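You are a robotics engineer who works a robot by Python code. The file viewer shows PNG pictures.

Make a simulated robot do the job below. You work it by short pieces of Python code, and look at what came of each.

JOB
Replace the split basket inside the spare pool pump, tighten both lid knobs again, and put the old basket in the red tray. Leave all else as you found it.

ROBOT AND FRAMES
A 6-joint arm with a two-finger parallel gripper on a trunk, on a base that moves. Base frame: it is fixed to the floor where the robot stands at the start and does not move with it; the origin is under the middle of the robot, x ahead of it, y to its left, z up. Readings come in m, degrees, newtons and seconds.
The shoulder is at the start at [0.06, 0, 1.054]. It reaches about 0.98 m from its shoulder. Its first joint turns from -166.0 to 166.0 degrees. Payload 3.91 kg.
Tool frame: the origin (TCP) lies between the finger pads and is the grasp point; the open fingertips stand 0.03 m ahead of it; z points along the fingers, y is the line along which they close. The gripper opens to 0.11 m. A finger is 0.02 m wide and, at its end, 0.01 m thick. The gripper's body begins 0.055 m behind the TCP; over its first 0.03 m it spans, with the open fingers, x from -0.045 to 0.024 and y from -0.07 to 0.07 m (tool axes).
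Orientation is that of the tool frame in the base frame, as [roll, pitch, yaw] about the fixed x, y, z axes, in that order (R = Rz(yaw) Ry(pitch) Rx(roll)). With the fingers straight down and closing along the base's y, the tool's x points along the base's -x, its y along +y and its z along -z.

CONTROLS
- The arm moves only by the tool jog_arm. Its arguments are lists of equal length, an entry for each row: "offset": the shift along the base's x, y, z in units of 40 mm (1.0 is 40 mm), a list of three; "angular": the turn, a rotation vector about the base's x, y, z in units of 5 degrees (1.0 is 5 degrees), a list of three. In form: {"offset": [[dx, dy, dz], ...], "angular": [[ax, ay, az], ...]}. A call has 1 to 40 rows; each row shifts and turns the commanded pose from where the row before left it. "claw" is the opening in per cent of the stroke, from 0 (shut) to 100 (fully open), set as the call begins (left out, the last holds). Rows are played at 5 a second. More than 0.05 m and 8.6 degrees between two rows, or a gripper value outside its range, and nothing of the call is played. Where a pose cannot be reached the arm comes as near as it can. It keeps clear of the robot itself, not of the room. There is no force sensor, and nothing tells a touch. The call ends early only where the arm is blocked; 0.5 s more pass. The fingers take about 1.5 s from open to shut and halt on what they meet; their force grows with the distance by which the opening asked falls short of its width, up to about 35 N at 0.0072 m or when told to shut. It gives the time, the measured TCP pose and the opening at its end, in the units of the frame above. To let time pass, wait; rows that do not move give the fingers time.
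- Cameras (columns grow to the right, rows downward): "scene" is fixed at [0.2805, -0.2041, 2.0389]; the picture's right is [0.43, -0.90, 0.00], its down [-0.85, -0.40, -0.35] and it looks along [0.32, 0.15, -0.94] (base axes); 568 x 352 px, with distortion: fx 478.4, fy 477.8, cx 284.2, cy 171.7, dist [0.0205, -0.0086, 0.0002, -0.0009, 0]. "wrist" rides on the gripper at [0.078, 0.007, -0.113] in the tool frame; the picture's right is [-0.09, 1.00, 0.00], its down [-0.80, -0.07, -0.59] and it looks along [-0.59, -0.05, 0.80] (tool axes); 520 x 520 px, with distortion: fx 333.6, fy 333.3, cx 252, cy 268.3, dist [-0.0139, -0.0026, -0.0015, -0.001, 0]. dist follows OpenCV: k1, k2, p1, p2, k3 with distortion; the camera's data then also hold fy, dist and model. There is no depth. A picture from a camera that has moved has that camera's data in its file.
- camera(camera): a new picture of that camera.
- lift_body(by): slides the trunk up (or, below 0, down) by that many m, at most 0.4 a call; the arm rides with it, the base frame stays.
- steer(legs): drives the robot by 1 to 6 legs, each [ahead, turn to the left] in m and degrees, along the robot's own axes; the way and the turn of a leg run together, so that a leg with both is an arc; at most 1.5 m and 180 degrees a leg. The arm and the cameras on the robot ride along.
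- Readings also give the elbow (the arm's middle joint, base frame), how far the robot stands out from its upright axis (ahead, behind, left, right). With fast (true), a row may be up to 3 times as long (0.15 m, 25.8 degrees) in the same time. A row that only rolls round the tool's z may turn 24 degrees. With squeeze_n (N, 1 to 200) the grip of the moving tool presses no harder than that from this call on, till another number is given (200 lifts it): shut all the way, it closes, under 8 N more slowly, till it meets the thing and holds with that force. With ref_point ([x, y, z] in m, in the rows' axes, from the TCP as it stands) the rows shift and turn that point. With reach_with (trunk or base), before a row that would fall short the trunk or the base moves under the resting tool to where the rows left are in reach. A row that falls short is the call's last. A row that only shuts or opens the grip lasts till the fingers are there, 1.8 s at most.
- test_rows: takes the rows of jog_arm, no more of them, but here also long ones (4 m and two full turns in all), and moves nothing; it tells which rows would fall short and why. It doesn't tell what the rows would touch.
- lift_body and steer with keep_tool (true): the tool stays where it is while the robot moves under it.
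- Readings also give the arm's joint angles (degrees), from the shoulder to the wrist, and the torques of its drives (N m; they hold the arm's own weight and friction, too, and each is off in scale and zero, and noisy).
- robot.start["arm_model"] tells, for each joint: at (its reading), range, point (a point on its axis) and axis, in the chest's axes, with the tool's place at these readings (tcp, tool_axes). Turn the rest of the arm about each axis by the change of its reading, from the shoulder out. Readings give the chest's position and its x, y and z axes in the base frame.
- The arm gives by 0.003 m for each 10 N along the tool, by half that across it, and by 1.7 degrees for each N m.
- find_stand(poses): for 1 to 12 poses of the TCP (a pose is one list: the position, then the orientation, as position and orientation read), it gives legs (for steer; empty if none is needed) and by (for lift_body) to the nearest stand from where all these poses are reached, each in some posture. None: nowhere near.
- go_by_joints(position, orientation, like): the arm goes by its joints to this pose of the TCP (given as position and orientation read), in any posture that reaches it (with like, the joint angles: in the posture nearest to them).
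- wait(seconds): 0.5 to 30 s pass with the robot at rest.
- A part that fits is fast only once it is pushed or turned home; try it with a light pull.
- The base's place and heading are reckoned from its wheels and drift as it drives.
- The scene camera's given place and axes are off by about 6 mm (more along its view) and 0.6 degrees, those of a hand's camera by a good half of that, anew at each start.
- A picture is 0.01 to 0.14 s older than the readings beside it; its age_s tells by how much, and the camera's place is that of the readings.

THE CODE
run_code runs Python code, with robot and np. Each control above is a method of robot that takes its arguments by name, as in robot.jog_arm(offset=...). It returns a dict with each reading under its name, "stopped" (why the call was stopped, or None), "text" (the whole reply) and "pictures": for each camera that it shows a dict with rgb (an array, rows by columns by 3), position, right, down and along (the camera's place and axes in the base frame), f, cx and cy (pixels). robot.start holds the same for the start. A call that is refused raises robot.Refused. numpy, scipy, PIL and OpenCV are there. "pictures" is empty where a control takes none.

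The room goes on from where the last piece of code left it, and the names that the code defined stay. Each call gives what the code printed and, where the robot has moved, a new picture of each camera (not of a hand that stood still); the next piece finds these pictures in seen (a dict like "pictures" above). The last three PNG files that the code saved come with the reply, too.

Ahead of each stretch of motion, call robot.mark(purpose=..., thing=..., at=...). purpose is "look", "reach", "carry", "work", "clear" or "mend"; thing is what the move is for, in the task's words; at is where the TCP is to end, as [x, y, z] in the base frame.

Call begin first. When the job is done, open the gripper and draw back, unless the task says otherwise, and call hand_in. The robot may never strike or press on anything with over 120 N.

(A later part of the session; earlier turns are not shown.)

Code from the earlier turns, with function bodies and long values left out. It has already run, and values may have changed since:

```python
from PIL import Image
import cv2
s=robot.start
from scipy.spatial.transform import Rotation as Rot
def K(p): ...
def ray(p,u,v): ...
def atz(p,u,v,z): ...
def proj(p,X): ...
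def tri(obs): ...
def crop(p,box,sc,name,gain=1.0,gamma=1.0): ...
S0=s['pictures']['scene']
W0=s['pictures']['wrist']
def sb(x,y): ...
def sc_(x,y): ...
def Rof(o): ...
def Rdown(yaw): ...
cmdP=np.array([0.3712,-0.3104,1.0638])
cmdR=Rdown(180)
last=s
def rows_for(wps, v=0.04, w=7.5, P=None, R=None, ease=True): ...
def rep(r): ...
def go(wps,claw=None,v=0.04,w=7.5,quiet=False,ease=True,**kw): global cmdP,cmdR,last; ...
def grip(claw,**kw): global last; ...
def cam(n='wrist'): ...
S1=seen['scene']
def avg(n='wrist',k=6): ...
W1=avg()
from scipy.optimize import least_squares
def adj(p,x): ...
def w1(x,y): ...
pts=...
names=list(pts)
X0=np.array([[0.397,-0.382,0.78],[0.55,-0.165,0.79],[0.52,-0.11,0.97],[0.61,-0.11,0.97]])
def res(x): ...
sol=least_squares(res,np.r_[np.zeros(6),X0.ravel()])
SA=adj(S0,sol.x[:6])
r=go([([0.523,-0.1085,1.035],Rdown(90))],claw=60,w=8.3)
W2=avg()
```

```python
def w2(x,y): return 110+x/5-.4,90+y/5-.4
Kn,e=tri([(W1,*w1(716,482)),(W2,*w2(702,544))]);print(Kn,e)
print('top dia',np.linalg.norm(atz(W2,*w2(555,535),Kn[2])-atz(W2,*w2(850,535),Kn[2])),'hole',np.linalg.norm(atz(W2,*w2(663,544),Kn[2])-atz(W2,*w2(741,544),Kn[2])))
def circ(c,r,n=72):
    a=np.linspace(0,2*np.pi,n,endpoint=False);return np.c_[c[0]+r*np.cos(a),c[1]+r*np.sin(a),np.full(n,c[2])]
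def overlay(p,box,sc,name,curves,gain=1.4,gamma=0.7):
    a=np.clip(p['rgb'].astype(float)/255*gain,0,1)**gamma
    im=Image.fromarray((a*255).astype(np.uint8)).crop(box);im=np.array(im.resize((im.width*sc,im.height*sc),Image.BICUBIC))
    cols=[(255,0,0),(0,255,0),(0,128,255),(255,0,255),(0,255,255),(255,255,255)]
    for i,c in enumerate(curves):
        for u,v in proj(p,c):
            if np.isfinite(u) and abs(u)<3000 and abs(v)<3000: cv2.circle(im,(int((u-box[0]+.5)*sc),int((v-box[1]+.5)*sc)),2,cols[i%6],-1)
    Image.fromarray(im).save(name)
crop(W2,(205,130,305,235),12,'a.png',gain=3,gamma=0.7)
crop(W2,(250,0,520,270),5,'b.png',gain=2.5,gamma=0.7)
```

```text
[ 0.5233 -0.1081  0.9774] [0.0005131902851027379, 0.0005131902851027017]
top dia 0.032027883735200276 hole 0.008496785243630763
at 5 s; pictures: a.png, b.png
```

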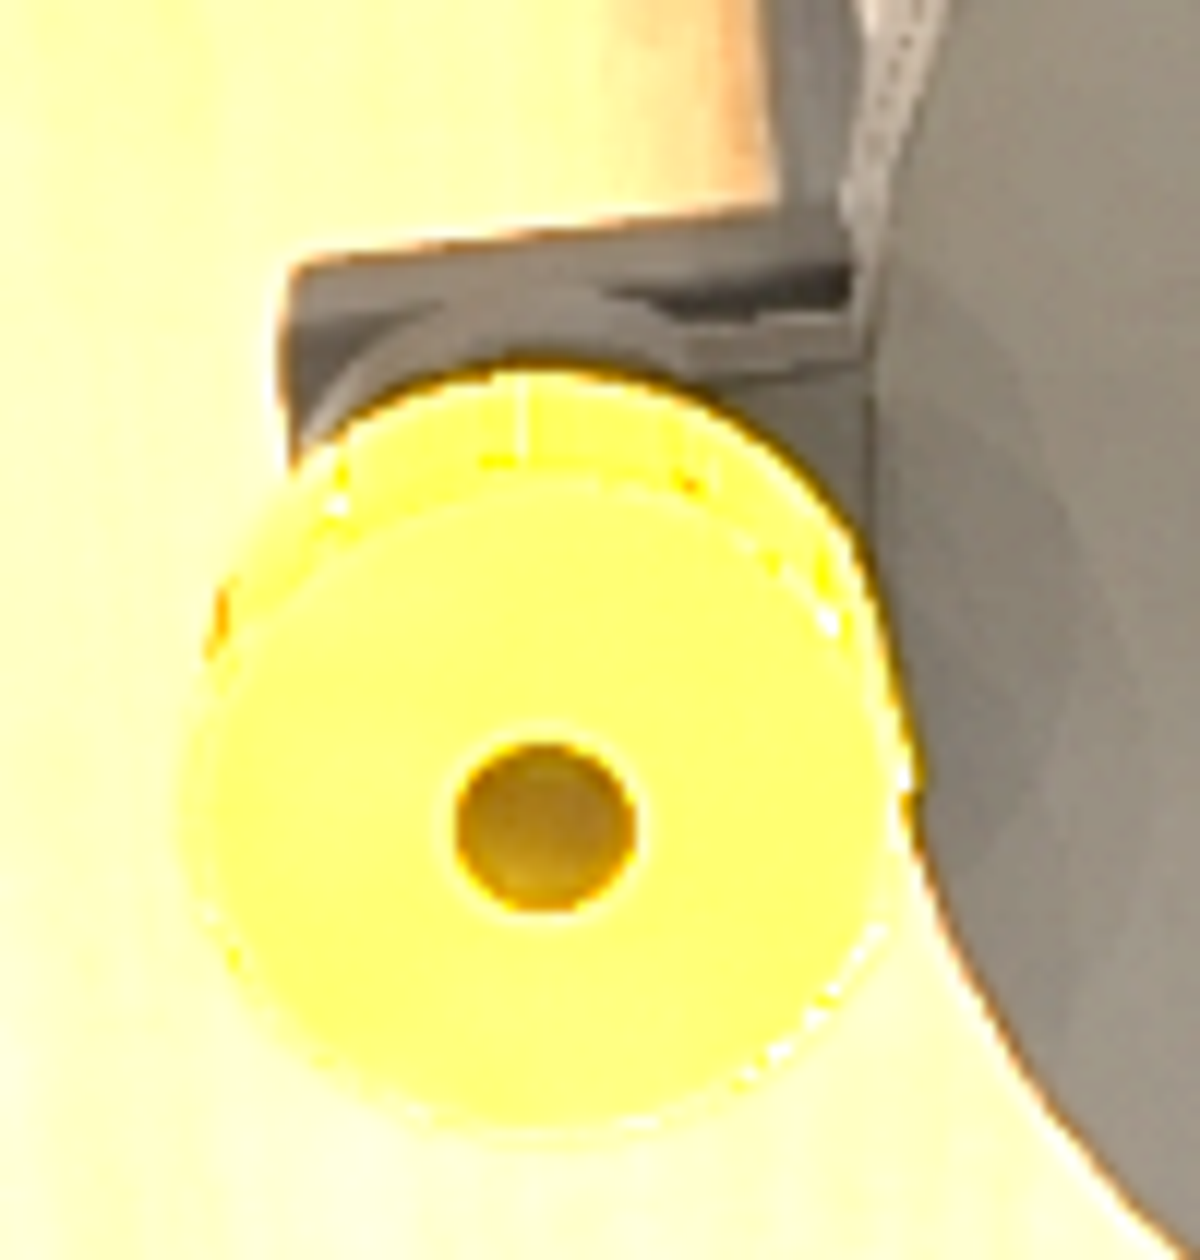

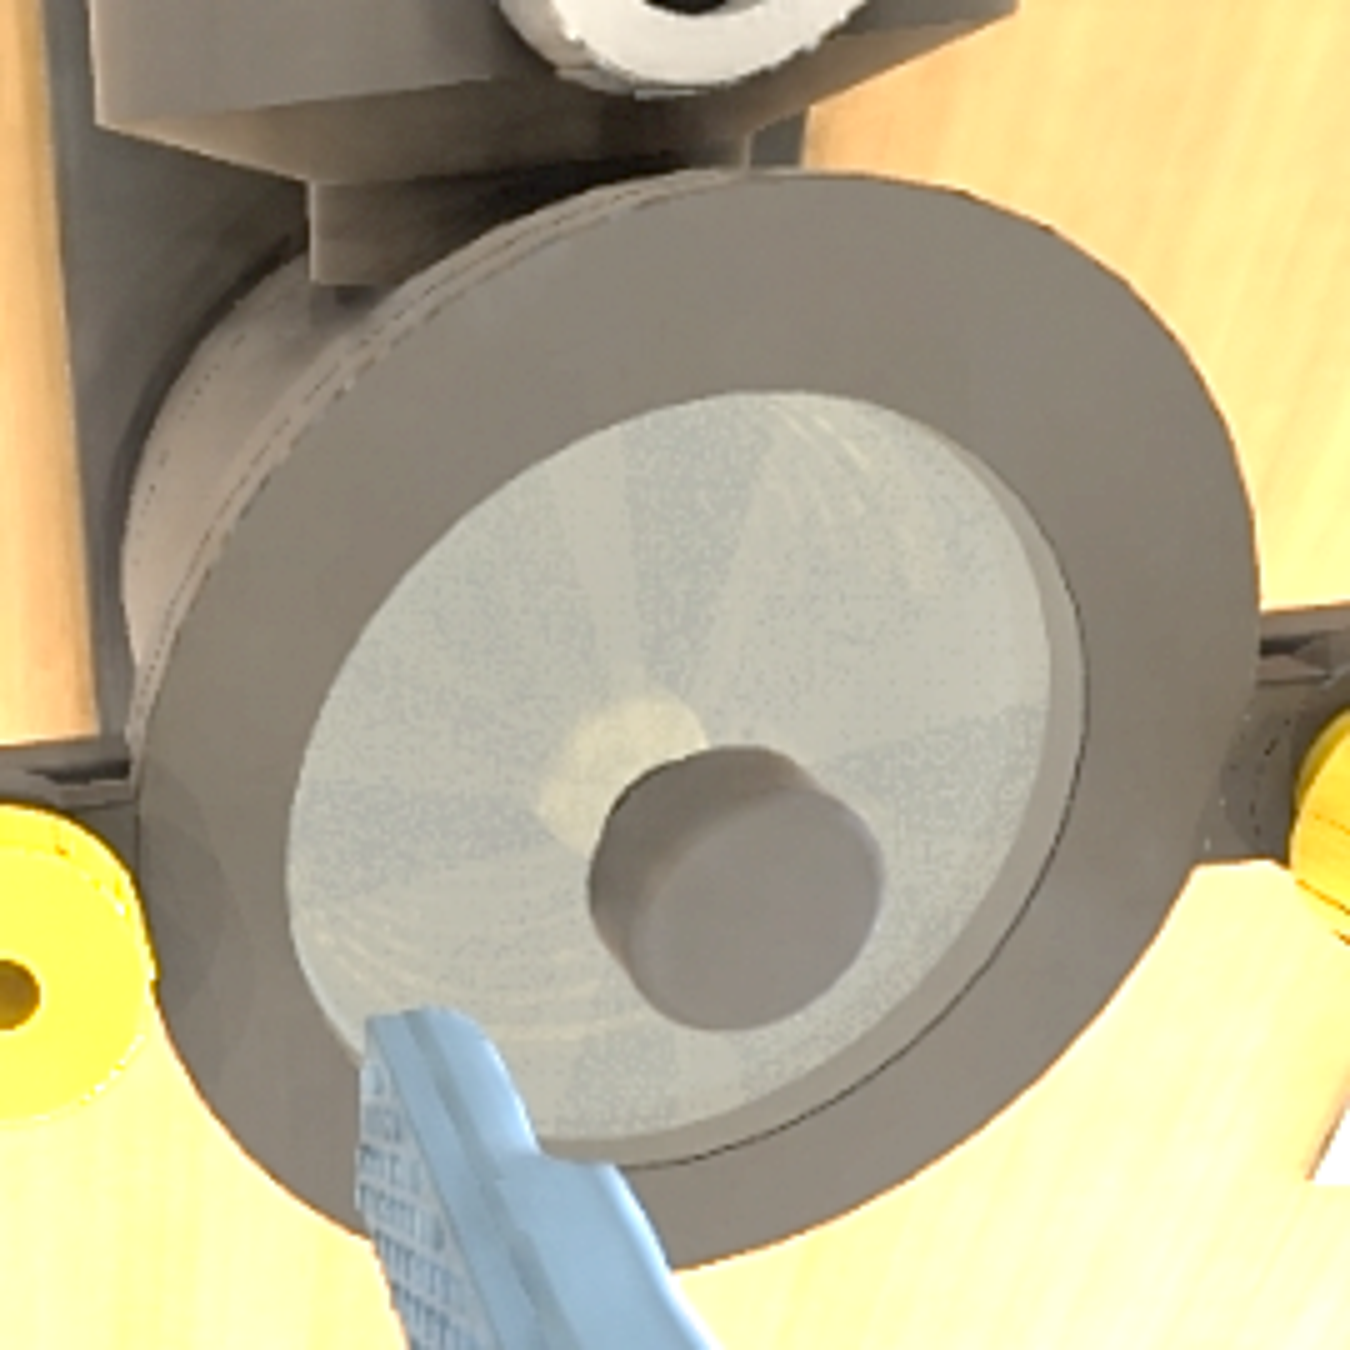

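```python
def wb(x,y): return 250+x/5-.4,y/5-.4
def cres(obs,c,r):
    o=[]
    for p,uv in obs:
        X=atz(p,*uv,c[2]);o.append((np.hypot(*(X[:2]-c[:2]))-r)*1000)
    return o
outer=[(W2,wb(*q)) for q in [(1020,210),(1180,355),(1255,550),(1195,870),(1050,1065),(850,1200),(680,1268),(360,1238),(240,1140),(165,1000),(140,830),(180,630),(560,235)]]+[(W1,w1(*q)) for q in [(68,1000),(95,1140),(165,1240),(290,640),(480,545)]]
win=[(W2,wb(*q)) for q in [(290,850),(330,680),(450,520),(620,420),(780,390),(1040,520),(1085,680),(1050,870),(900,1060),(750,1145),(640,1167)]]+[(W1,w1(*q)) for q in [(220,1010),(260,860),(400,730),(550,675),(660,663),(820,1195),(920,1110),(970,1045)]]
so=least_squares(lambda x:cres(outer,x[:3],x[3])+cres(win,x[:3],x[4]),[0.606,-0.107,0.945,0.065,0.045],loss='soft_l1',f_scale=0.5)
print(so.x,np.round(so.fun,1))
LC=so.x[:3]
print('lid knob',tri([(W1,*w1(665,1150)),(W2,*wb(752,910))]))
for z in (0.972,0.976,0.98): print(atz(W2,*wb(752,910),z),atz(W1,*w1(665,1150),z))
print('lug corner',tri([(W1,*w1(755,205)),(W2,205+285/12-.46,130+335/12-.46)]))
Kf=2*LC-Kn;Kf[2]=Kn[2];print(Kf,atz(SA,*sb(1038,267),Kn[2]))
overlay(W2,(200,20,520,270),5,'a.png',[circ(LC,so.x[3]),circ(Kn,0.016),circ(Kn-[0,0,0.018],0.016),circ(np.r_[LC[:2],0.978],0.013),circ(np.r_[LC[:2],0.960],0.013),circ(np.r_[Kn[:2],LC[2]],0.014)],gain=2)
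overlay(W1,(255,140,415,325),7,'b.png',[circ(LC,so.x[3]),circ(Kn,0.016),circ(Kn-[0,0,0.018],0.016),circ(np.r_[LC[:2],0.978],0.013),circ(np.r_[LC[:2],0.960],0.013),circ(np.r_[Kn[:2],LC[2]],0.014)],gain=1.6)
```

```text
[ 0.6041 -0.1068  0.9514  0.0645  0.0467] [ 0.5 -0.4 -0.3 -0.  -0.6 -2.  -0.3  0.6 -0.1 -0.6 -0.1  0.6  0.5  1.1
  2.   2.7 -0.3 -0.4 -0.3  0.4  0.5 -0.1 -0.2 -0.4 -0.9 -0.1  0.1  0.1
 -0.5  0.5  0.9  0.2 -0.9 -1.4  1.1  0.2  0.2]
lid knob (array([ 0.6038, -0.106 ,  0.9788]), [0.0014475513357108988, 0.0014475513357111774])
[ 0.6054 -0.108   0.972 ] [ 0.6121 -0.1044  0.972 ]
[ 0.6037 -0.1063  0.976 ] [ 0.6083 -0.1056  0.976 ]
[ 0.602  -0.1045  0.98  ] [ 0.6045 -0.1069  0.98  ]
lug corner (array([ 0.5112, -0.0964,  0.9418]), [0.0006436137210582459, 0.0006436137210582115])
[ 0.6848 -0.1054  0.9774] [ 0.6882 -0.1049  0.9774]
at 5 s; pictures: a.png, b.png
```

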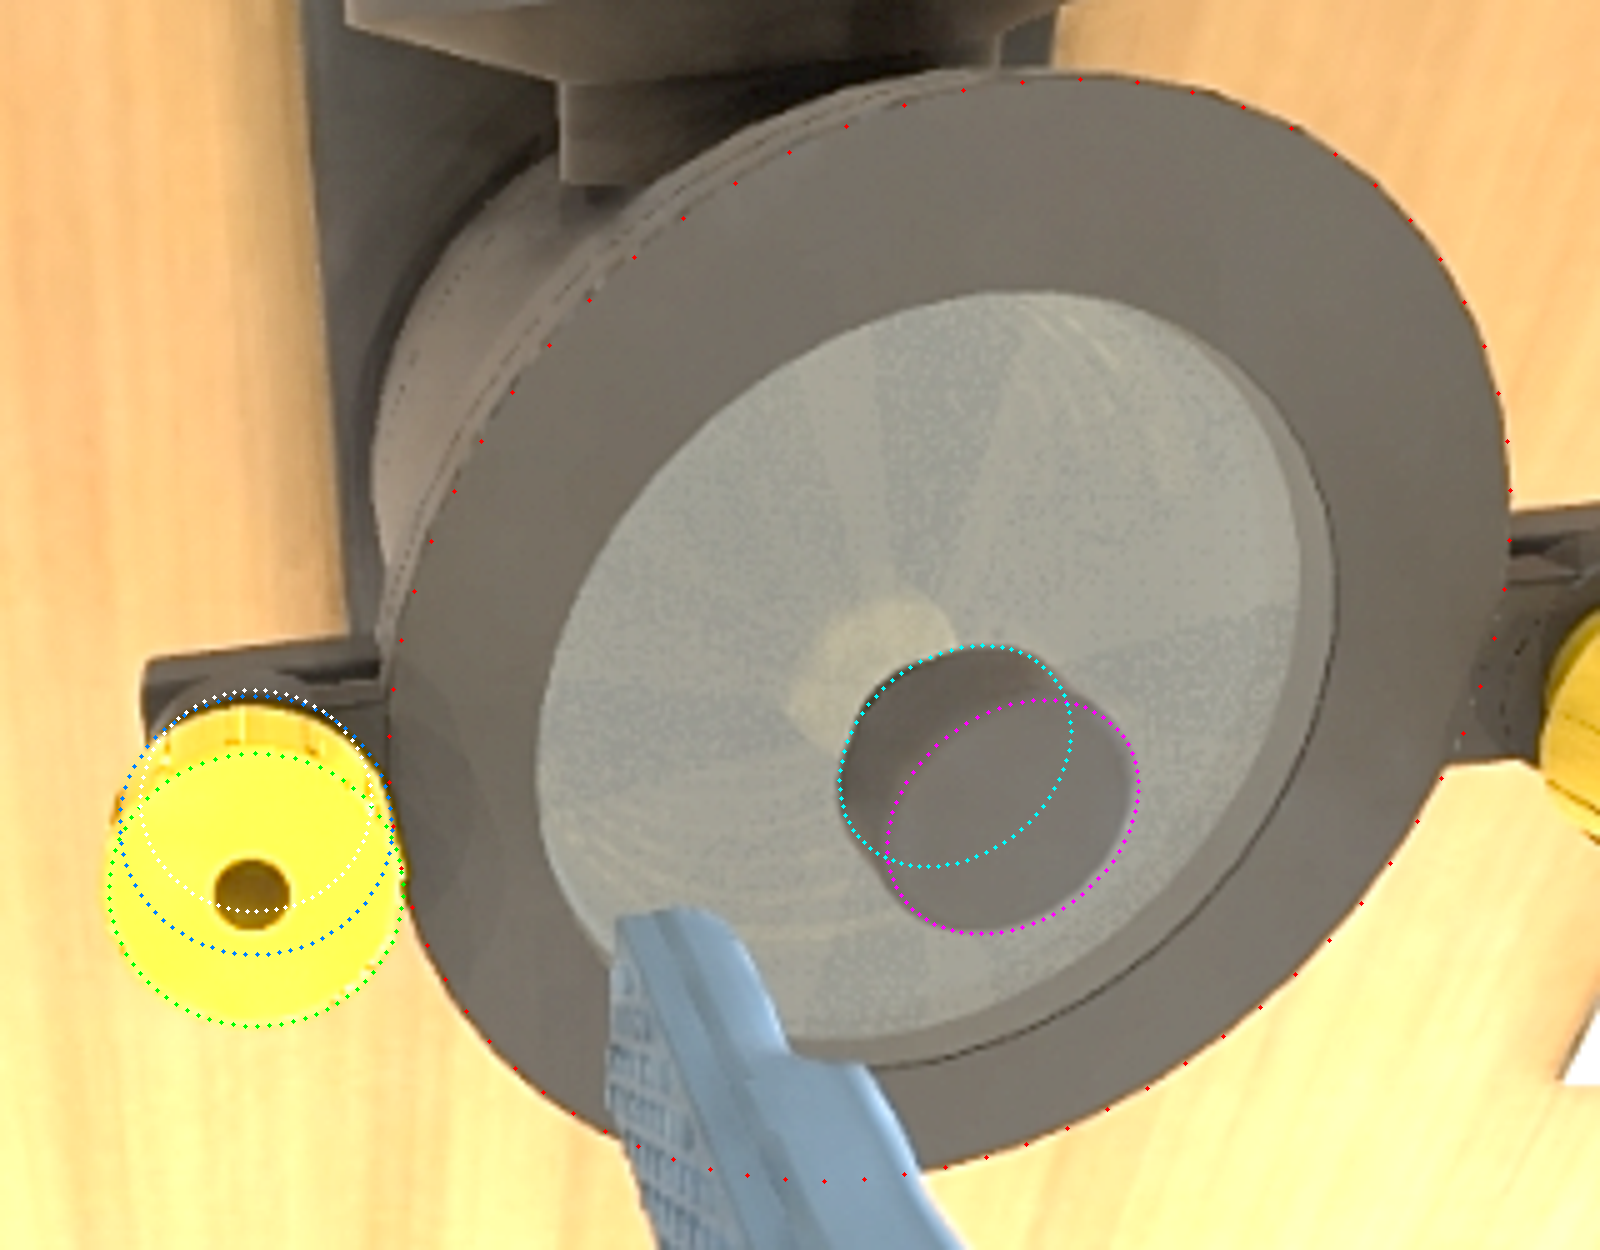

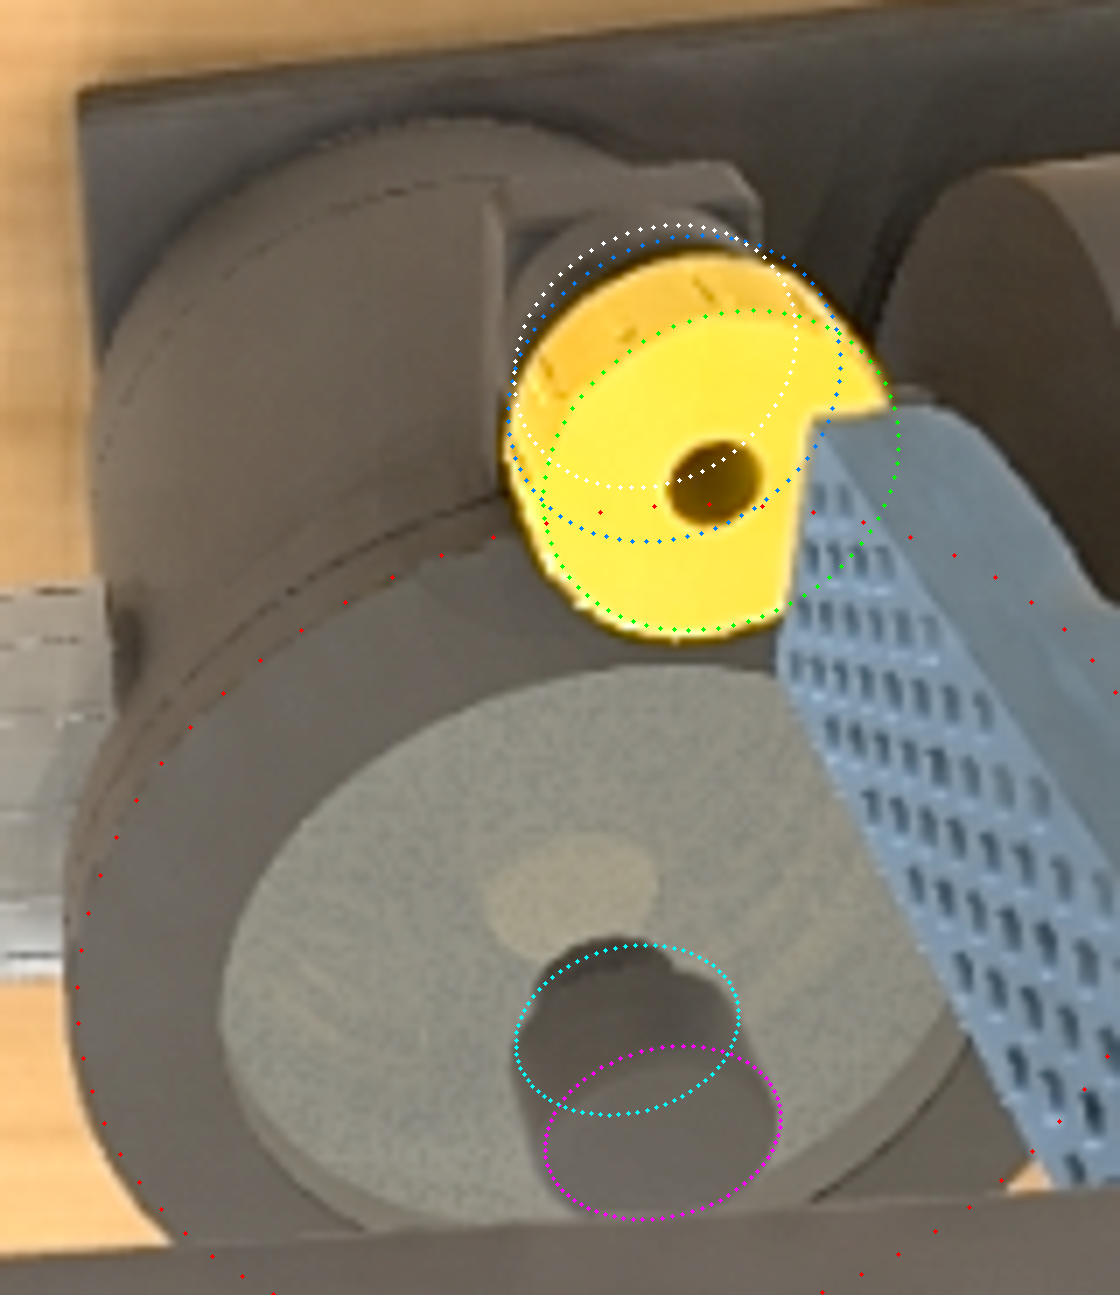

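```python
robot.mark(purpose='reach',thing='near lid knob',at=[0.5233,-0.1081,0.988])
r=go([([0.5233,-0.1081,1.014],Rdown(5))],claw=48,w=8.3)
W3=avg();crop(W3,(130,100,380,320),6,'a.png',gain=1.2,gamma=0.7)
print(r.get('joints allow a turn about the tool\'s z of'), proj(W3,Kn))
def toolpose(r): return np.array(r['position']),Rof(r['orientation'])
T3=toolpose(r)
```

```text
t 7.4 pos [0.5241, -0.1068, 1.0124] ori [-179.9, 0.2, 5.0] gap 0.0524 stop None | err mm [ 0.8  1.3 -1.6] deg [ 0.1  0.2 -0. ]
   j [13.1, 18.8, 0.0, 110.1, 0.0, 51.3, 161.8] tq [-1.15, -15.87, -0.28, -5.86, 0.34, 0.1, 0.1]
[10.0, -330.0] [[252.3588 220.5945]]
at 7 s; pictures: scene, wrist, a.png
```

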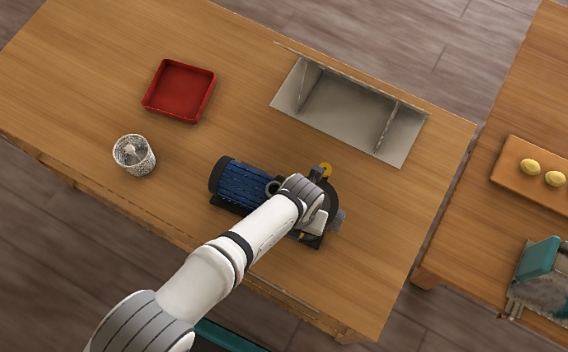

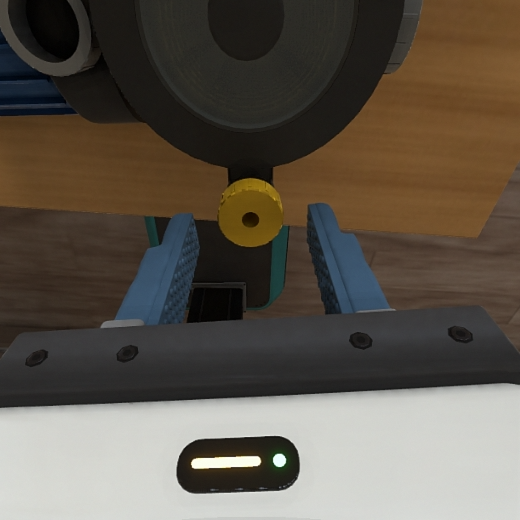

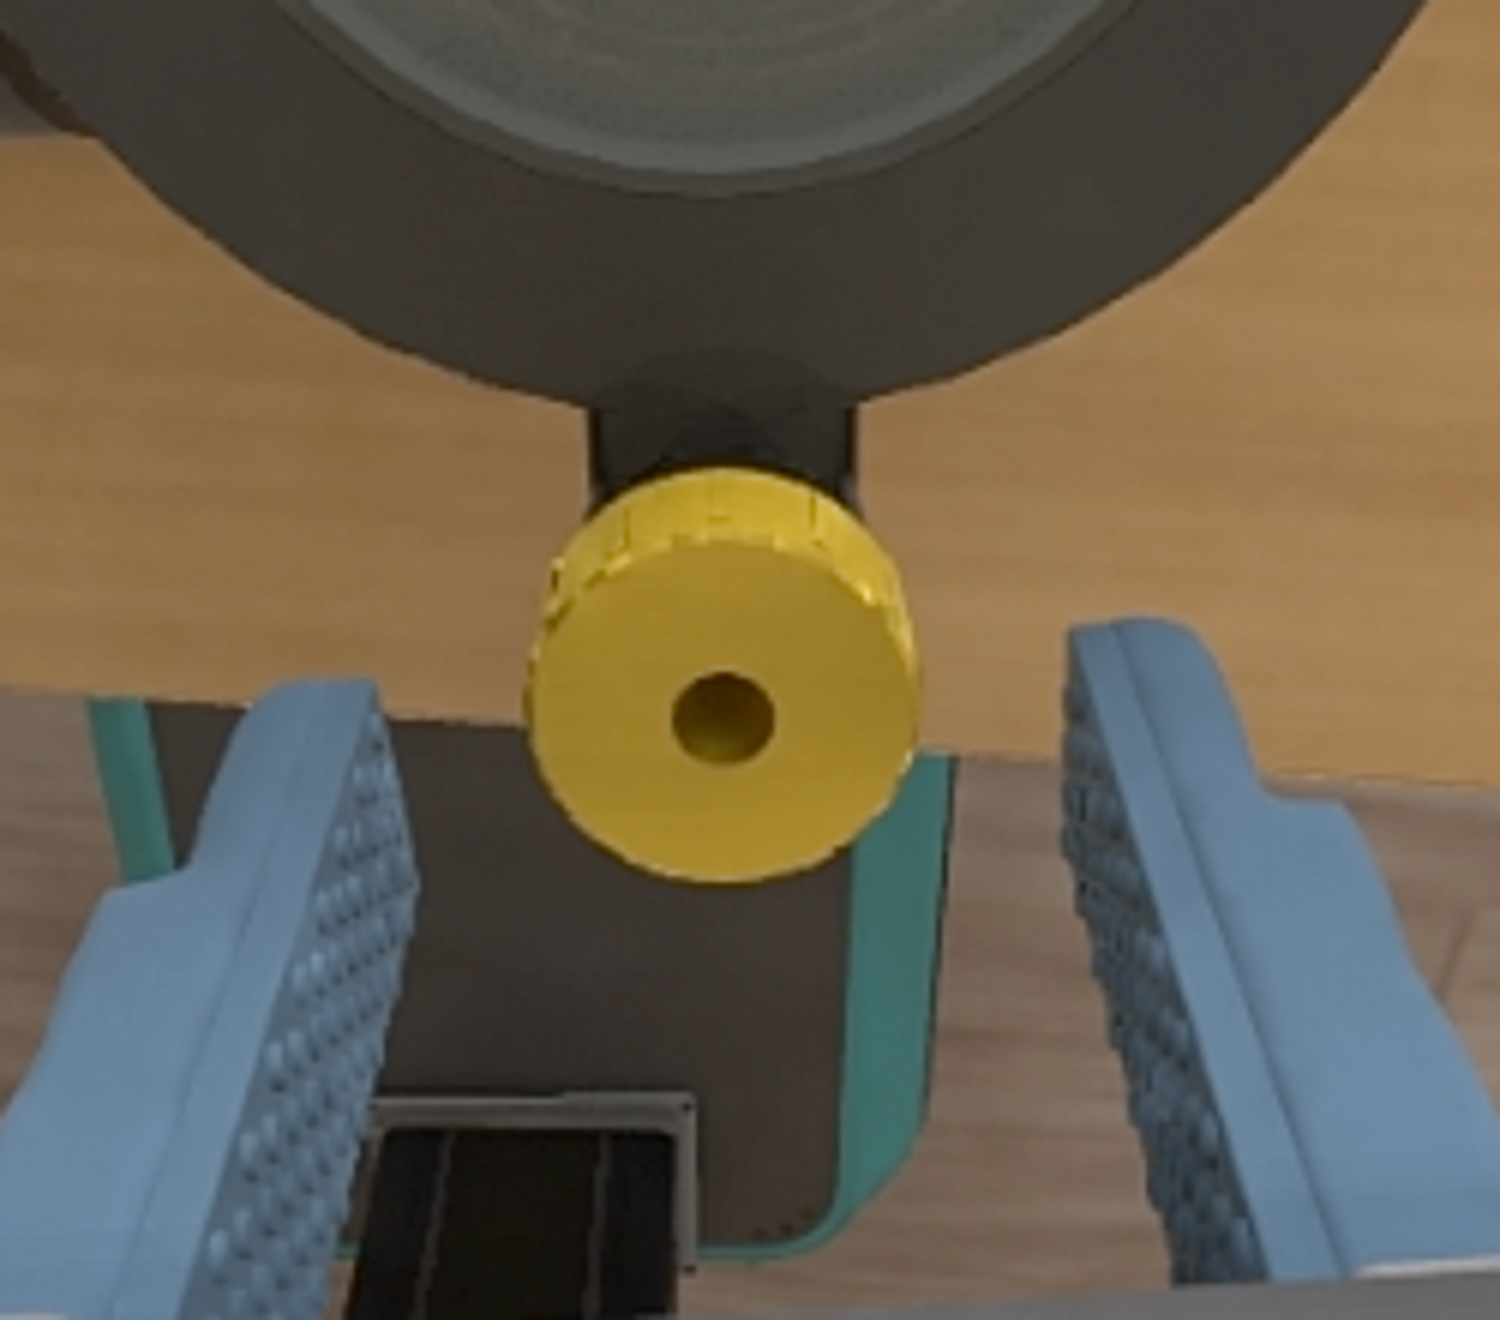

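```python
def w3(x,y): return 130+x/6-.42,100+y/6-.42
def camR(p): return np.c_[p['right'],p['down'],p['along']]
def adjw(p,x):
    q=dict(p);M=camR(p);M2=M@Rot.from_rotvec(x[:3]).as_matrix()
    q['right'],q['down'],q['along']=M2.T;q['position']=p['position']+M@x[3:6];return q
T0=toolpose(s)
ptsW={'corner':[(W0,(572/3-.33,428/3-.33)),(W1,(72/3-.33,49/3-.33)),(W2,w2(369,1134)),(W3,(478.5,236.5))],
 'knob':[(W1,w1(716,482)),(W2,w2(702,544)),(W3,w3(723,719))],
 'lug':[(W1,w1(755,205)),(W2,(205+285/12-.46,130+335/12-.46))]}
outer3=[(W3,w3(*q)) for q in [(100,135),(270,285),(450,368),(585,405),(860,402),(1100,312),(1280,175),(1420,5)]]
win3=[(W3,w3(*q)) for q in [(290,8),(430,122),(570,178),(720,195),(870,175),(1020,105),(1135,5)]]
fing=[(W3,T3,0.0524,[w3(374,682),w3(418,885),w3(1068,630),w3(1063,850)]),(W0,T0,0.11,[(399/3-.33,655/3-.33),(430/3-.33,752/3-.33),(1114/3-.33,599/3-.33),(1099/3-.33,700/3-.33)])]
def res(x,show=False):
    c=x[:6];o=list(c[:3]/0.005)+list(c[3:]/0.003);A={}
    def a(p):
        if id(p) not in A: A[id(p)]=adjw(p,c)
        return A[id(p)]
    for i,n in enumerate(ptsW):
        for p,uv in ptsW[n]:
            e=(proj(a(p),x[6+3*i:9+3*i])[0]-uv);o+=list(e/(0.5 if n=='knob' else 0.8))
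            if show: print(n,e)
    L=x[15:20]
    o+=list(np.array(cres([(a(p),uv) for p,uv in outer+outer3],L[:3],L[3]))/1.0)+list(np.array(cres([(a(p),uv) for p,uv in win+win3],L[:3],L[4]))/1.0)
    hw,zt=x[20:22];o+=[(hw-0.01)/0.002,(zt-0.03)/0.001]
    for p,(P,R),g,uvs in fing:
        for (sx,sy),uv in zip([(1,-1),(-1,-1),(1,1),(-1,1)],uvs):
            e=proj(a(p),P+R.apply([sx*hw,sy*g/2,zt]))[0]-uv;o+=list(e/1.5)
            if show: print('f',e)
    return o
x0=np.r_[np.zeros(6),0.397,-0.383,0.78,Kn,0.511,-0.096,0.942,so.x,0.01,0.03]
sb_=least_squares(res,x0,loss='soft_l1',x_scale=0.001);x=sb_.x;res(x,True)
print('cam',np.degrees(x[:3]),x[3:6]*1000,'\npts',x[6:15].reshape(3,3),'lid',x[15:20],'tip',x[20:])
CW=x[:6]
```

```text
corner [ 0.2206 -0.9904]
corner [-0.4486  0.9506]
corner [0.5184 0.553 ]
corner [-1.0375  0.1885]
knob [0.0296 0.0206]
knob [ 0.2586 -0.5749]
knob [0.4188 0.3395]
lug [ 0.0693 -0.0962]
lug [0.094  0.0554]
f [-1.0684  0.4868]
f [-1.3041  0.1648]
f [-3.8704  0.6002]
f [-3.3444 -1.4909]
f [-1.2813 -0.8131]
f [-0.6873 -0.005 ]
f [-1.8165 -0.2516]
f [-1.4979  1.481 ]
cam [ 0.2867  0.1839 -0.2369] [-0.0257 -0.6905  1.9365] 
pts [[ 0.3967 -0.3825  0.777 ]
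 [ 0.5235 -0.1076  0.9742]
 [ 0.5111 -0.096   0.9386]] lid [ 0.605  -0.1062  0.9477  0.065   0.0468] tip [0.0093 0.0298]
at 7 s; pictures: none, as the robot has not moved
```

```python
def camc(k=4):
    return adjw(avg('wrist',k),CW)
Kn=x[9:12].copy();LC=x[15:18].copy()
r=go([([0.5235,-0.1076,0.986],None)],v=0.02)
r=grip(0)
G1=camc();crop(G1,(130,100,380,320),5,'a.png',gain=1.2,gamma=0.7)
print(proj(G1,Kn))
```

```text
t 8.2 pos [0.5221, -0.1067, 0.9831] ori [-179.9, 0.2, 5.2] gap 0.0524 stop None | err mm [-1.4  0.9 -2.9] deg [0.1 0.2 0.2]
   j [13.0, 21.1, 0.0, 111.8, 0.0, 47.3, 161.8] tq [-1.09, -17.34, -0.46, -5.78, 0.37, 0.13, 0.14]
t 9.2 pos [0.5221, -0.107, 0.9835] ori [-179.9, 0.2, 5.2] gap 0.0317 stop None | err mm [-1.4  0.6 -2.5] deg [0.1 0.2 0.2]
   j [13.0, 21.1, 0.0, 111.7, 0.0, 47.4, 161.8] tq [-2.02, -16.69, -0.43, -5.55, 0.47, 0.05, 0.2]
[[249.643 250.921]]
at 9 s; pictures: scene, wrist, a.png
```

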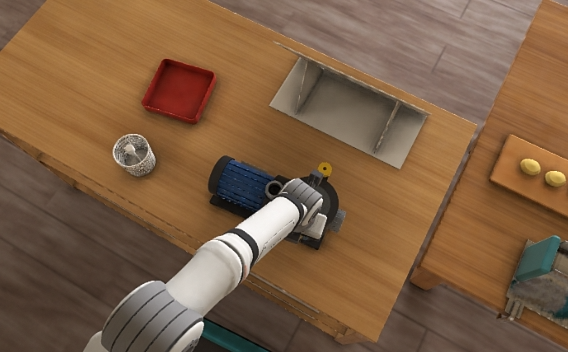

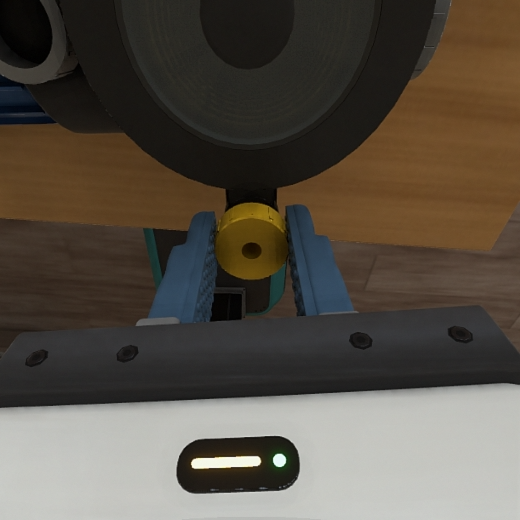

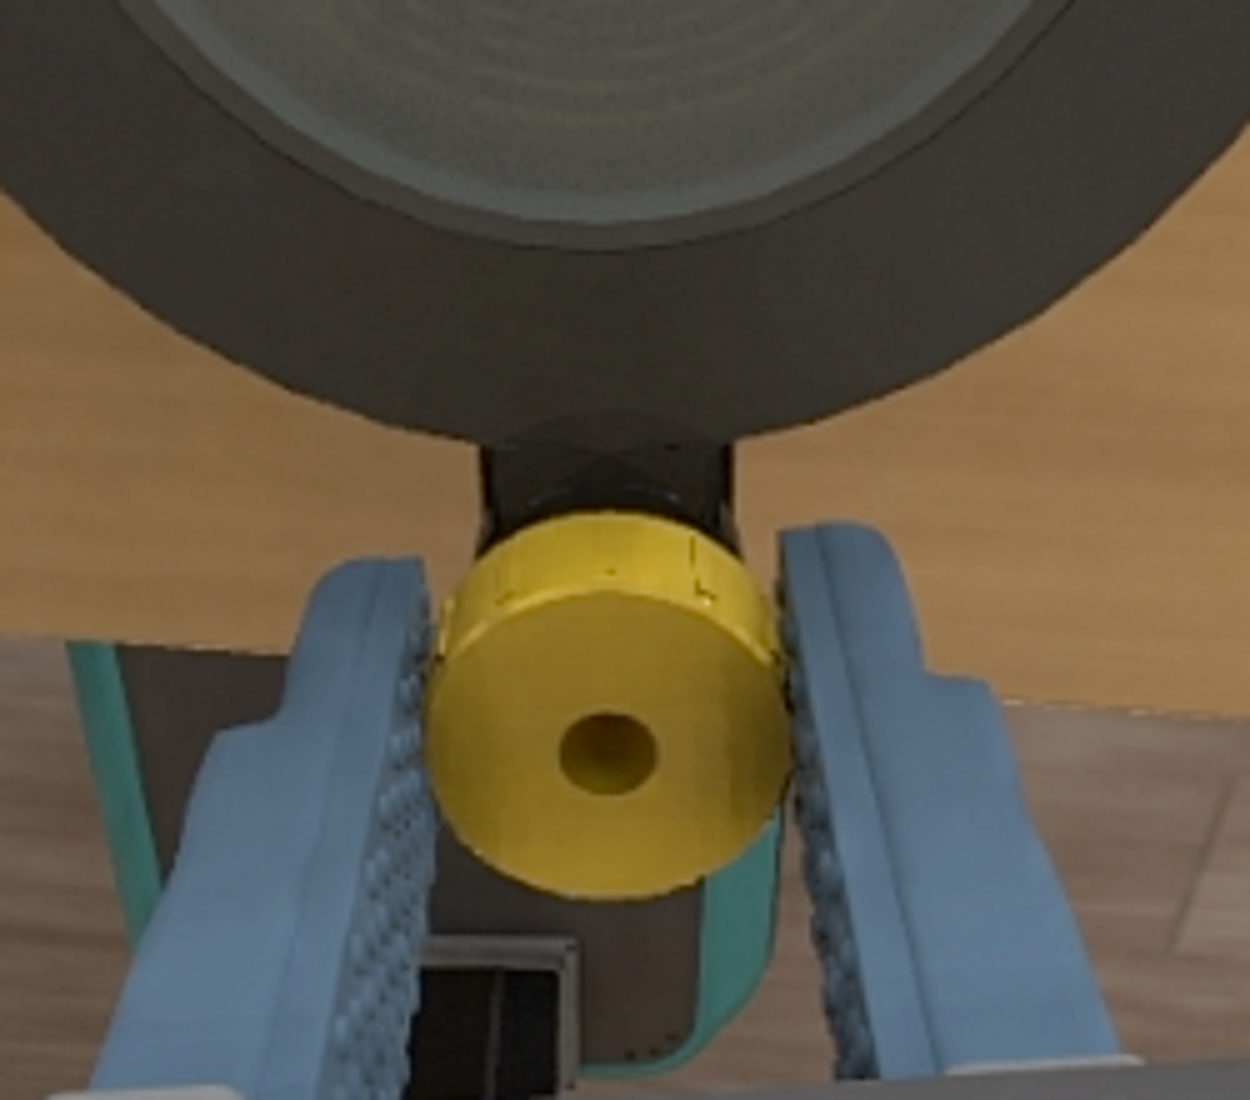

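```python
def turn(deg,d=(0,0,0),dz=0.0,w=8.4,quiet=False,**kw):
    # turn about a vertical axis lying at TCP-d ; returns the new d
    global cmdP,cmdR,last
    n=int(np.ceil(abs(deg)/w));d=np.array(d,float);off=[];ang=[]
    Rz=Rot.from_euler('z',deg/n,degrees=True)
    for i in range(n):
        d2=Rz.apply(d);st=d2-d+[0,0,dz/n];d=d2
        off.append((st/0.04).tolist());ang.append([0,0,deg/n/5])
    res=robot.jog_arm(offset=off,angular=ang,**kw)
    cmdP=cmdP+np.sum(off,0)*0.04;cmdR=Rot.from_euler('z',deg,degrees=True)*cmdR;last=res
    if res['stopped']: print(res['text'])
    if not quiet: rep(res)
    return d
robot.mark(purpose='work',thing='near lid knob',at=[0.5235,-0.1076,0.988])
d=turn(125,d=(-0.0012,0,0),dz=0.0008)
G2=camc();overlay(G2,(100,60,420,320),4,'a.png',[circ(LC,0.065),circ(Kn,0.0042,16)],gain=1.2)
```

```text
t 12.6 pos [0.5231, -0.1071, 0.9848] ori [180.0, -0.3, 129.9] gap 0.0317 stop None | err mm [-2.3  1.5 -2. ] deg [ 0.2  0.2 -0.1]
   j [13.1, 21.2, 0.0, 111.7, 0.2, 47.5, 36.7] tq [0.57, -18.32, -0.48, -10.85, 0.01, -1.42, 0.14]
at 13 s; pictures: scene, wrist, a.png
```

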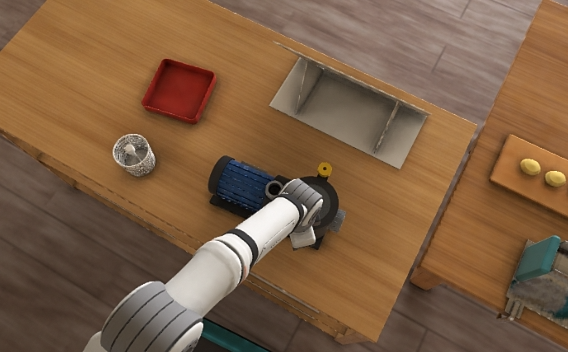

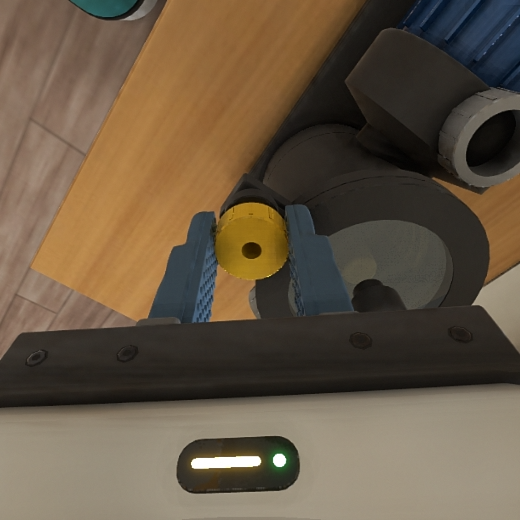

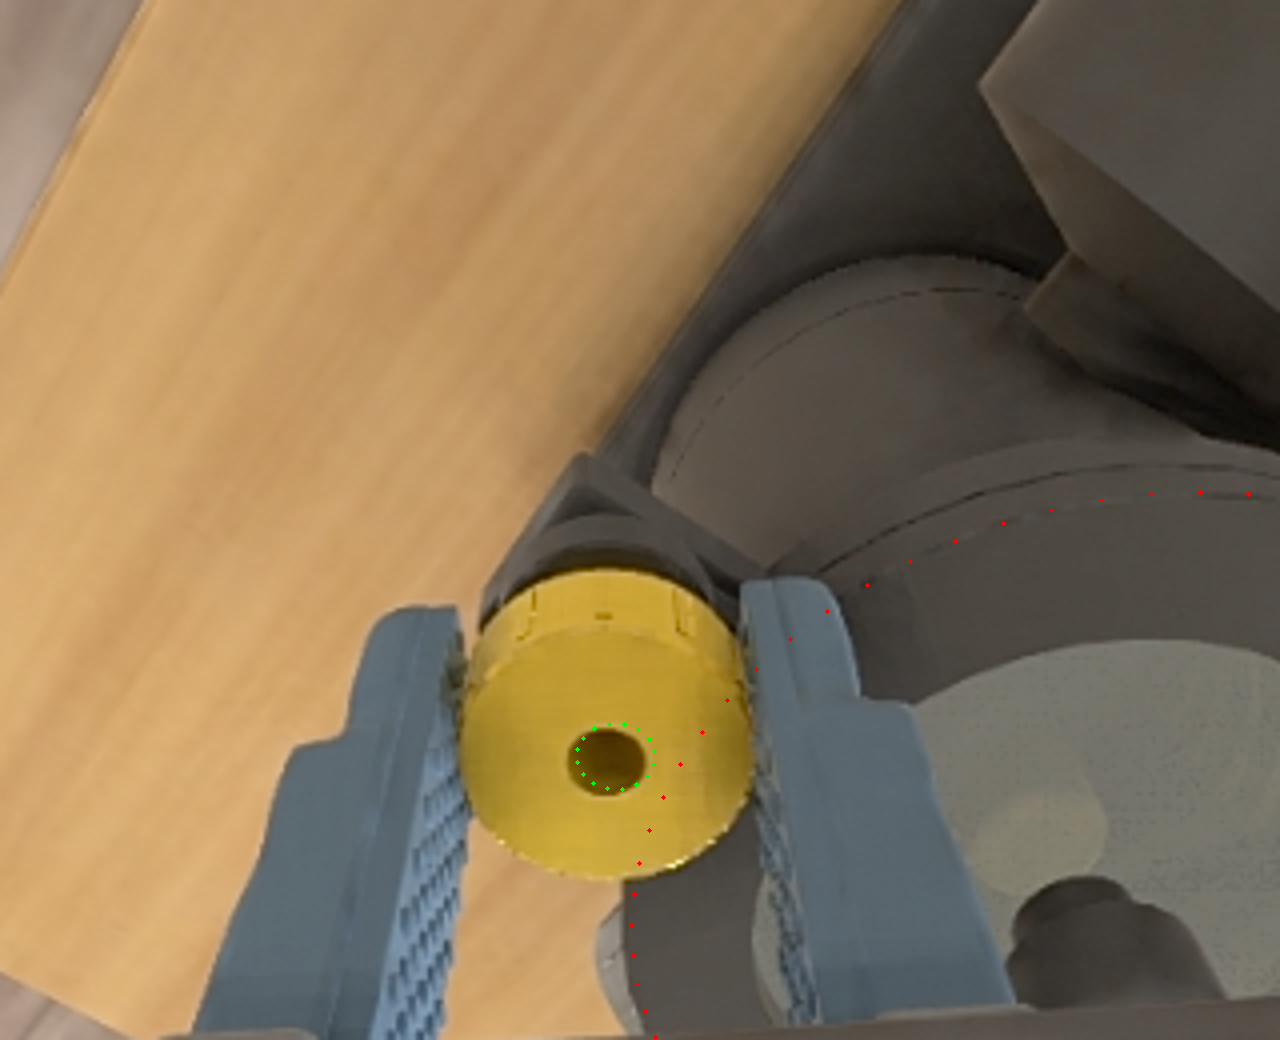

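```python
def turn(deg,shift=(0,0,0),w=8.4,nshift=3,dz=0.0,quiet=False,**kw):
    global cmdP,cmdR,last
    n=int(np.ceil(abs(deg)/w));off=[];ang=[];ns=min(n,nshift)
    for i in range(n):
        st=np.array([0,0,dz/n])+(np.array(shift)/ns if i<ns else 0)
        off.append((st/0.04).tolist());ang.append([0,0,deg/n/5])
    res=robot.jog_arm(offset=off,angular=ang,**kw)
    cmdP=cmdP+np.sum(off,0)*0.04;cmdR=Rot.from_euler('z',deg,degrees=True)*cmdR;last=res
    if res['stopped']: print(res['text'])
    if not quiet: rep(res)
    return res
r=turn(200,shift=(-0.0022,0.0014,0),dz=0.003)
print(cmdP)
G3=camc();overlay(G3,(100,60,420,320),4,'a.png',[circ(LC,0.065),circ(Kn,0.0042,16)],gain=1.6)
```

```text
t 17.7 pos [0.523, -0.1076, 0.9852] ori [179.9, -0.3, -29.9] gap 0.0317 stop None | err mm [-0.2 -0.4 -4.6] deg [-0.2 -0.2  0.1]
   j [13.0, 20.8, 0.0, 112.0, -0.2, 47.0, -163.0] tq [-1.56, -20.04, -0.5, -9.5, 0.2, -0.06, 0.16]
[ 0.5232 -0.1072  0.9898]
at 18 s; pictures: scene, wrist, a.png
```

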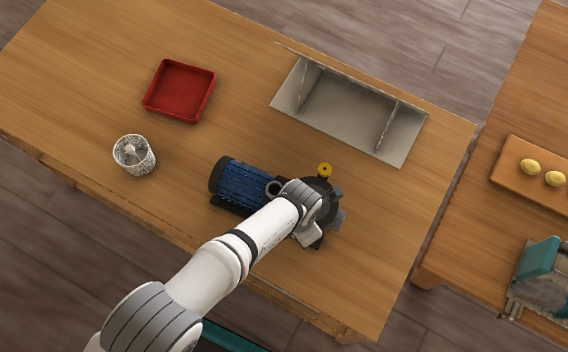

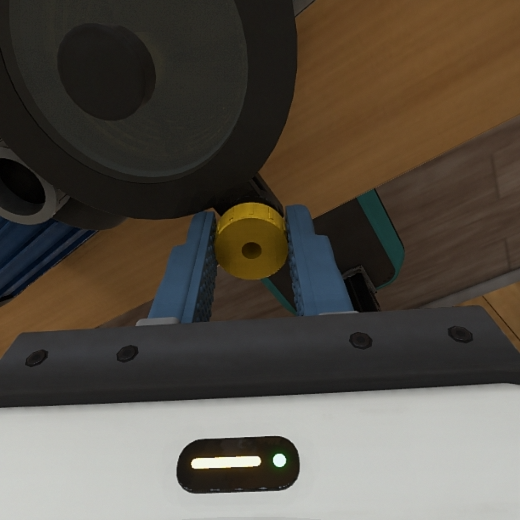

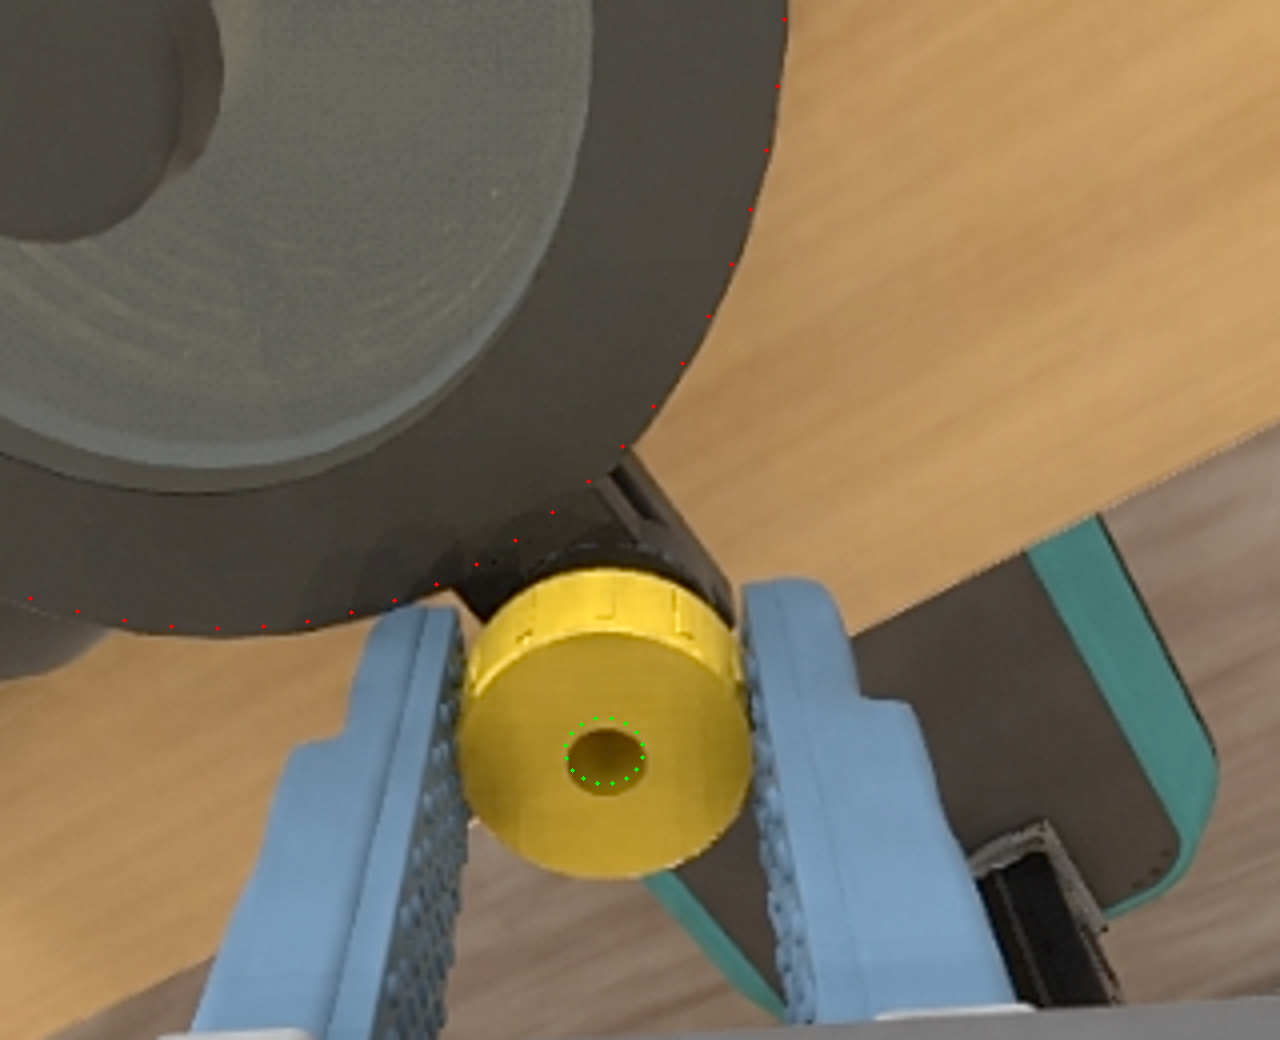

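```python
robot.mark(purpose='work',thing='near lid knob',at=[0.5232,-0.1072,0.992])
grip(42)
turn(-325,w=22)
grip(0)
z0=last['position'][2]
r=turn(110,dz=0.003)
```

```text
t 18.4 pos [0.5239, -0.1083, 0.9883] ori [179.9, -0.3, -29.9] gap 0.0468 stop None | err mm [ 0.7 -1.1 -1.5] deg [-0.2 -0.2  0.1]
   j [13.0, 20.6, 0.0, 111.8, -0.2, 47.4, -163.0] tq [-1.08, -16.14, -0.29, -5.7, 0.33, 0.27, 0.17]
t 21.9 pos [0.5238, -0.1084, 0.9882] ori [-179.9, 0.0, 4.4] gap 0.0468 stop None | err mm [ 0.6 -1.2 -1.6] deg [ 0.1  0.  -0.6]
   j [13.1, 20.8, 0.0, 111.6, 0.2, 47.7, 162.3] tq [-0.73, -16.29, -0.5, -5.88, 0.28, 0.25, 0.15]
t 22.6 pos [0.524, -0.108, 0.9887] ori [-179.8, 0.1, 4.9] gap 0.0315 stop None | err mm [ 0.8 -0.8 -1.1] deg [ 0.2  0.1 -0.1]
   j [13.1, 20.7, 0.0, 111.5, 0.2, 47.9, 162.0] tq [-1.85, -16.43, -0.42, -5.23, 0.39, 0.22, 0.21]
t 25.8 pos [0.5229, -0.1063, 0.9894] ori [-179.8, -0.1, 115.0] gap 0.0315 stop None | err mm [-0.3  0.9 -3.4] deg [0.  0.2 0. ]
   j [13.0, 20.5, 0.0, 111.7, -0.1, 47.9, 52.1] tq [-0.1, -18.9, -0.42, -7.73, 0.04, -0.23, 0.13]
at 26 s; pictures: scene, wrist
```

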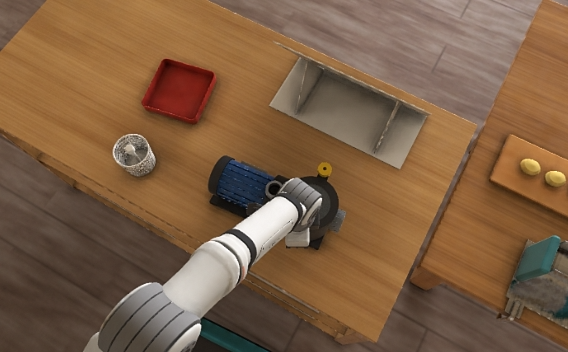

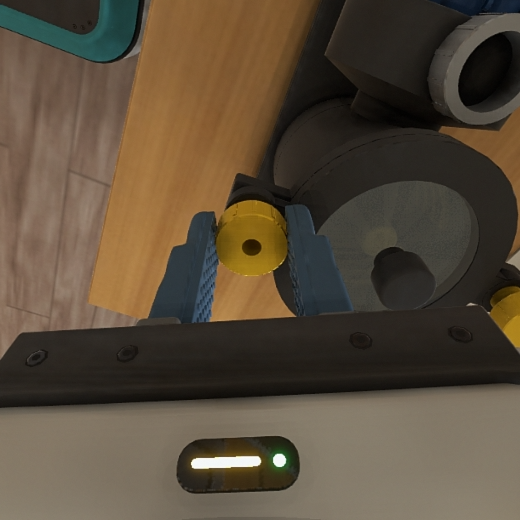

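```python
r=turn(110,dz=0.0007,w=15,fast=True)
if (r['position'][2]-cmdP[2])<-0.0025:
    r=turn(107,dz=0.0007,w=15,fast=True)
```

```text
t 27.7 pos [0.5215, -0.1084, 0.9889] ori [-179.9, -0.1, -135.2] gap 0.0315 stop None | err mm [-1.7 -1.2 -4.6] deg [-0.1  0.  -0.2]
   j [13.0, 20.4, 0.0, 111.8, -0.3, 47.7, -57.7] tq [-2.84, -18.97, -0.48, -9.74, 0.86, -0.36, 0.15]
t 29.7 pos [0.5248, -0.1077, 0.9901] ori [-179.9, -0.3, -27.8] gap 0.0315 stop None | err mm [ 1.6 -0.5 -4.1] deg [-0.1 -0.3  0.2]
   j [13.1, 20.4, 0.0, 111.7, 0.1, 47.8, -165.2] tq [-2.57, -19.12, -0.33, -7.69, 0.55, 0.53, 0.18]
at 30 s; pictures: scene, wrist
```

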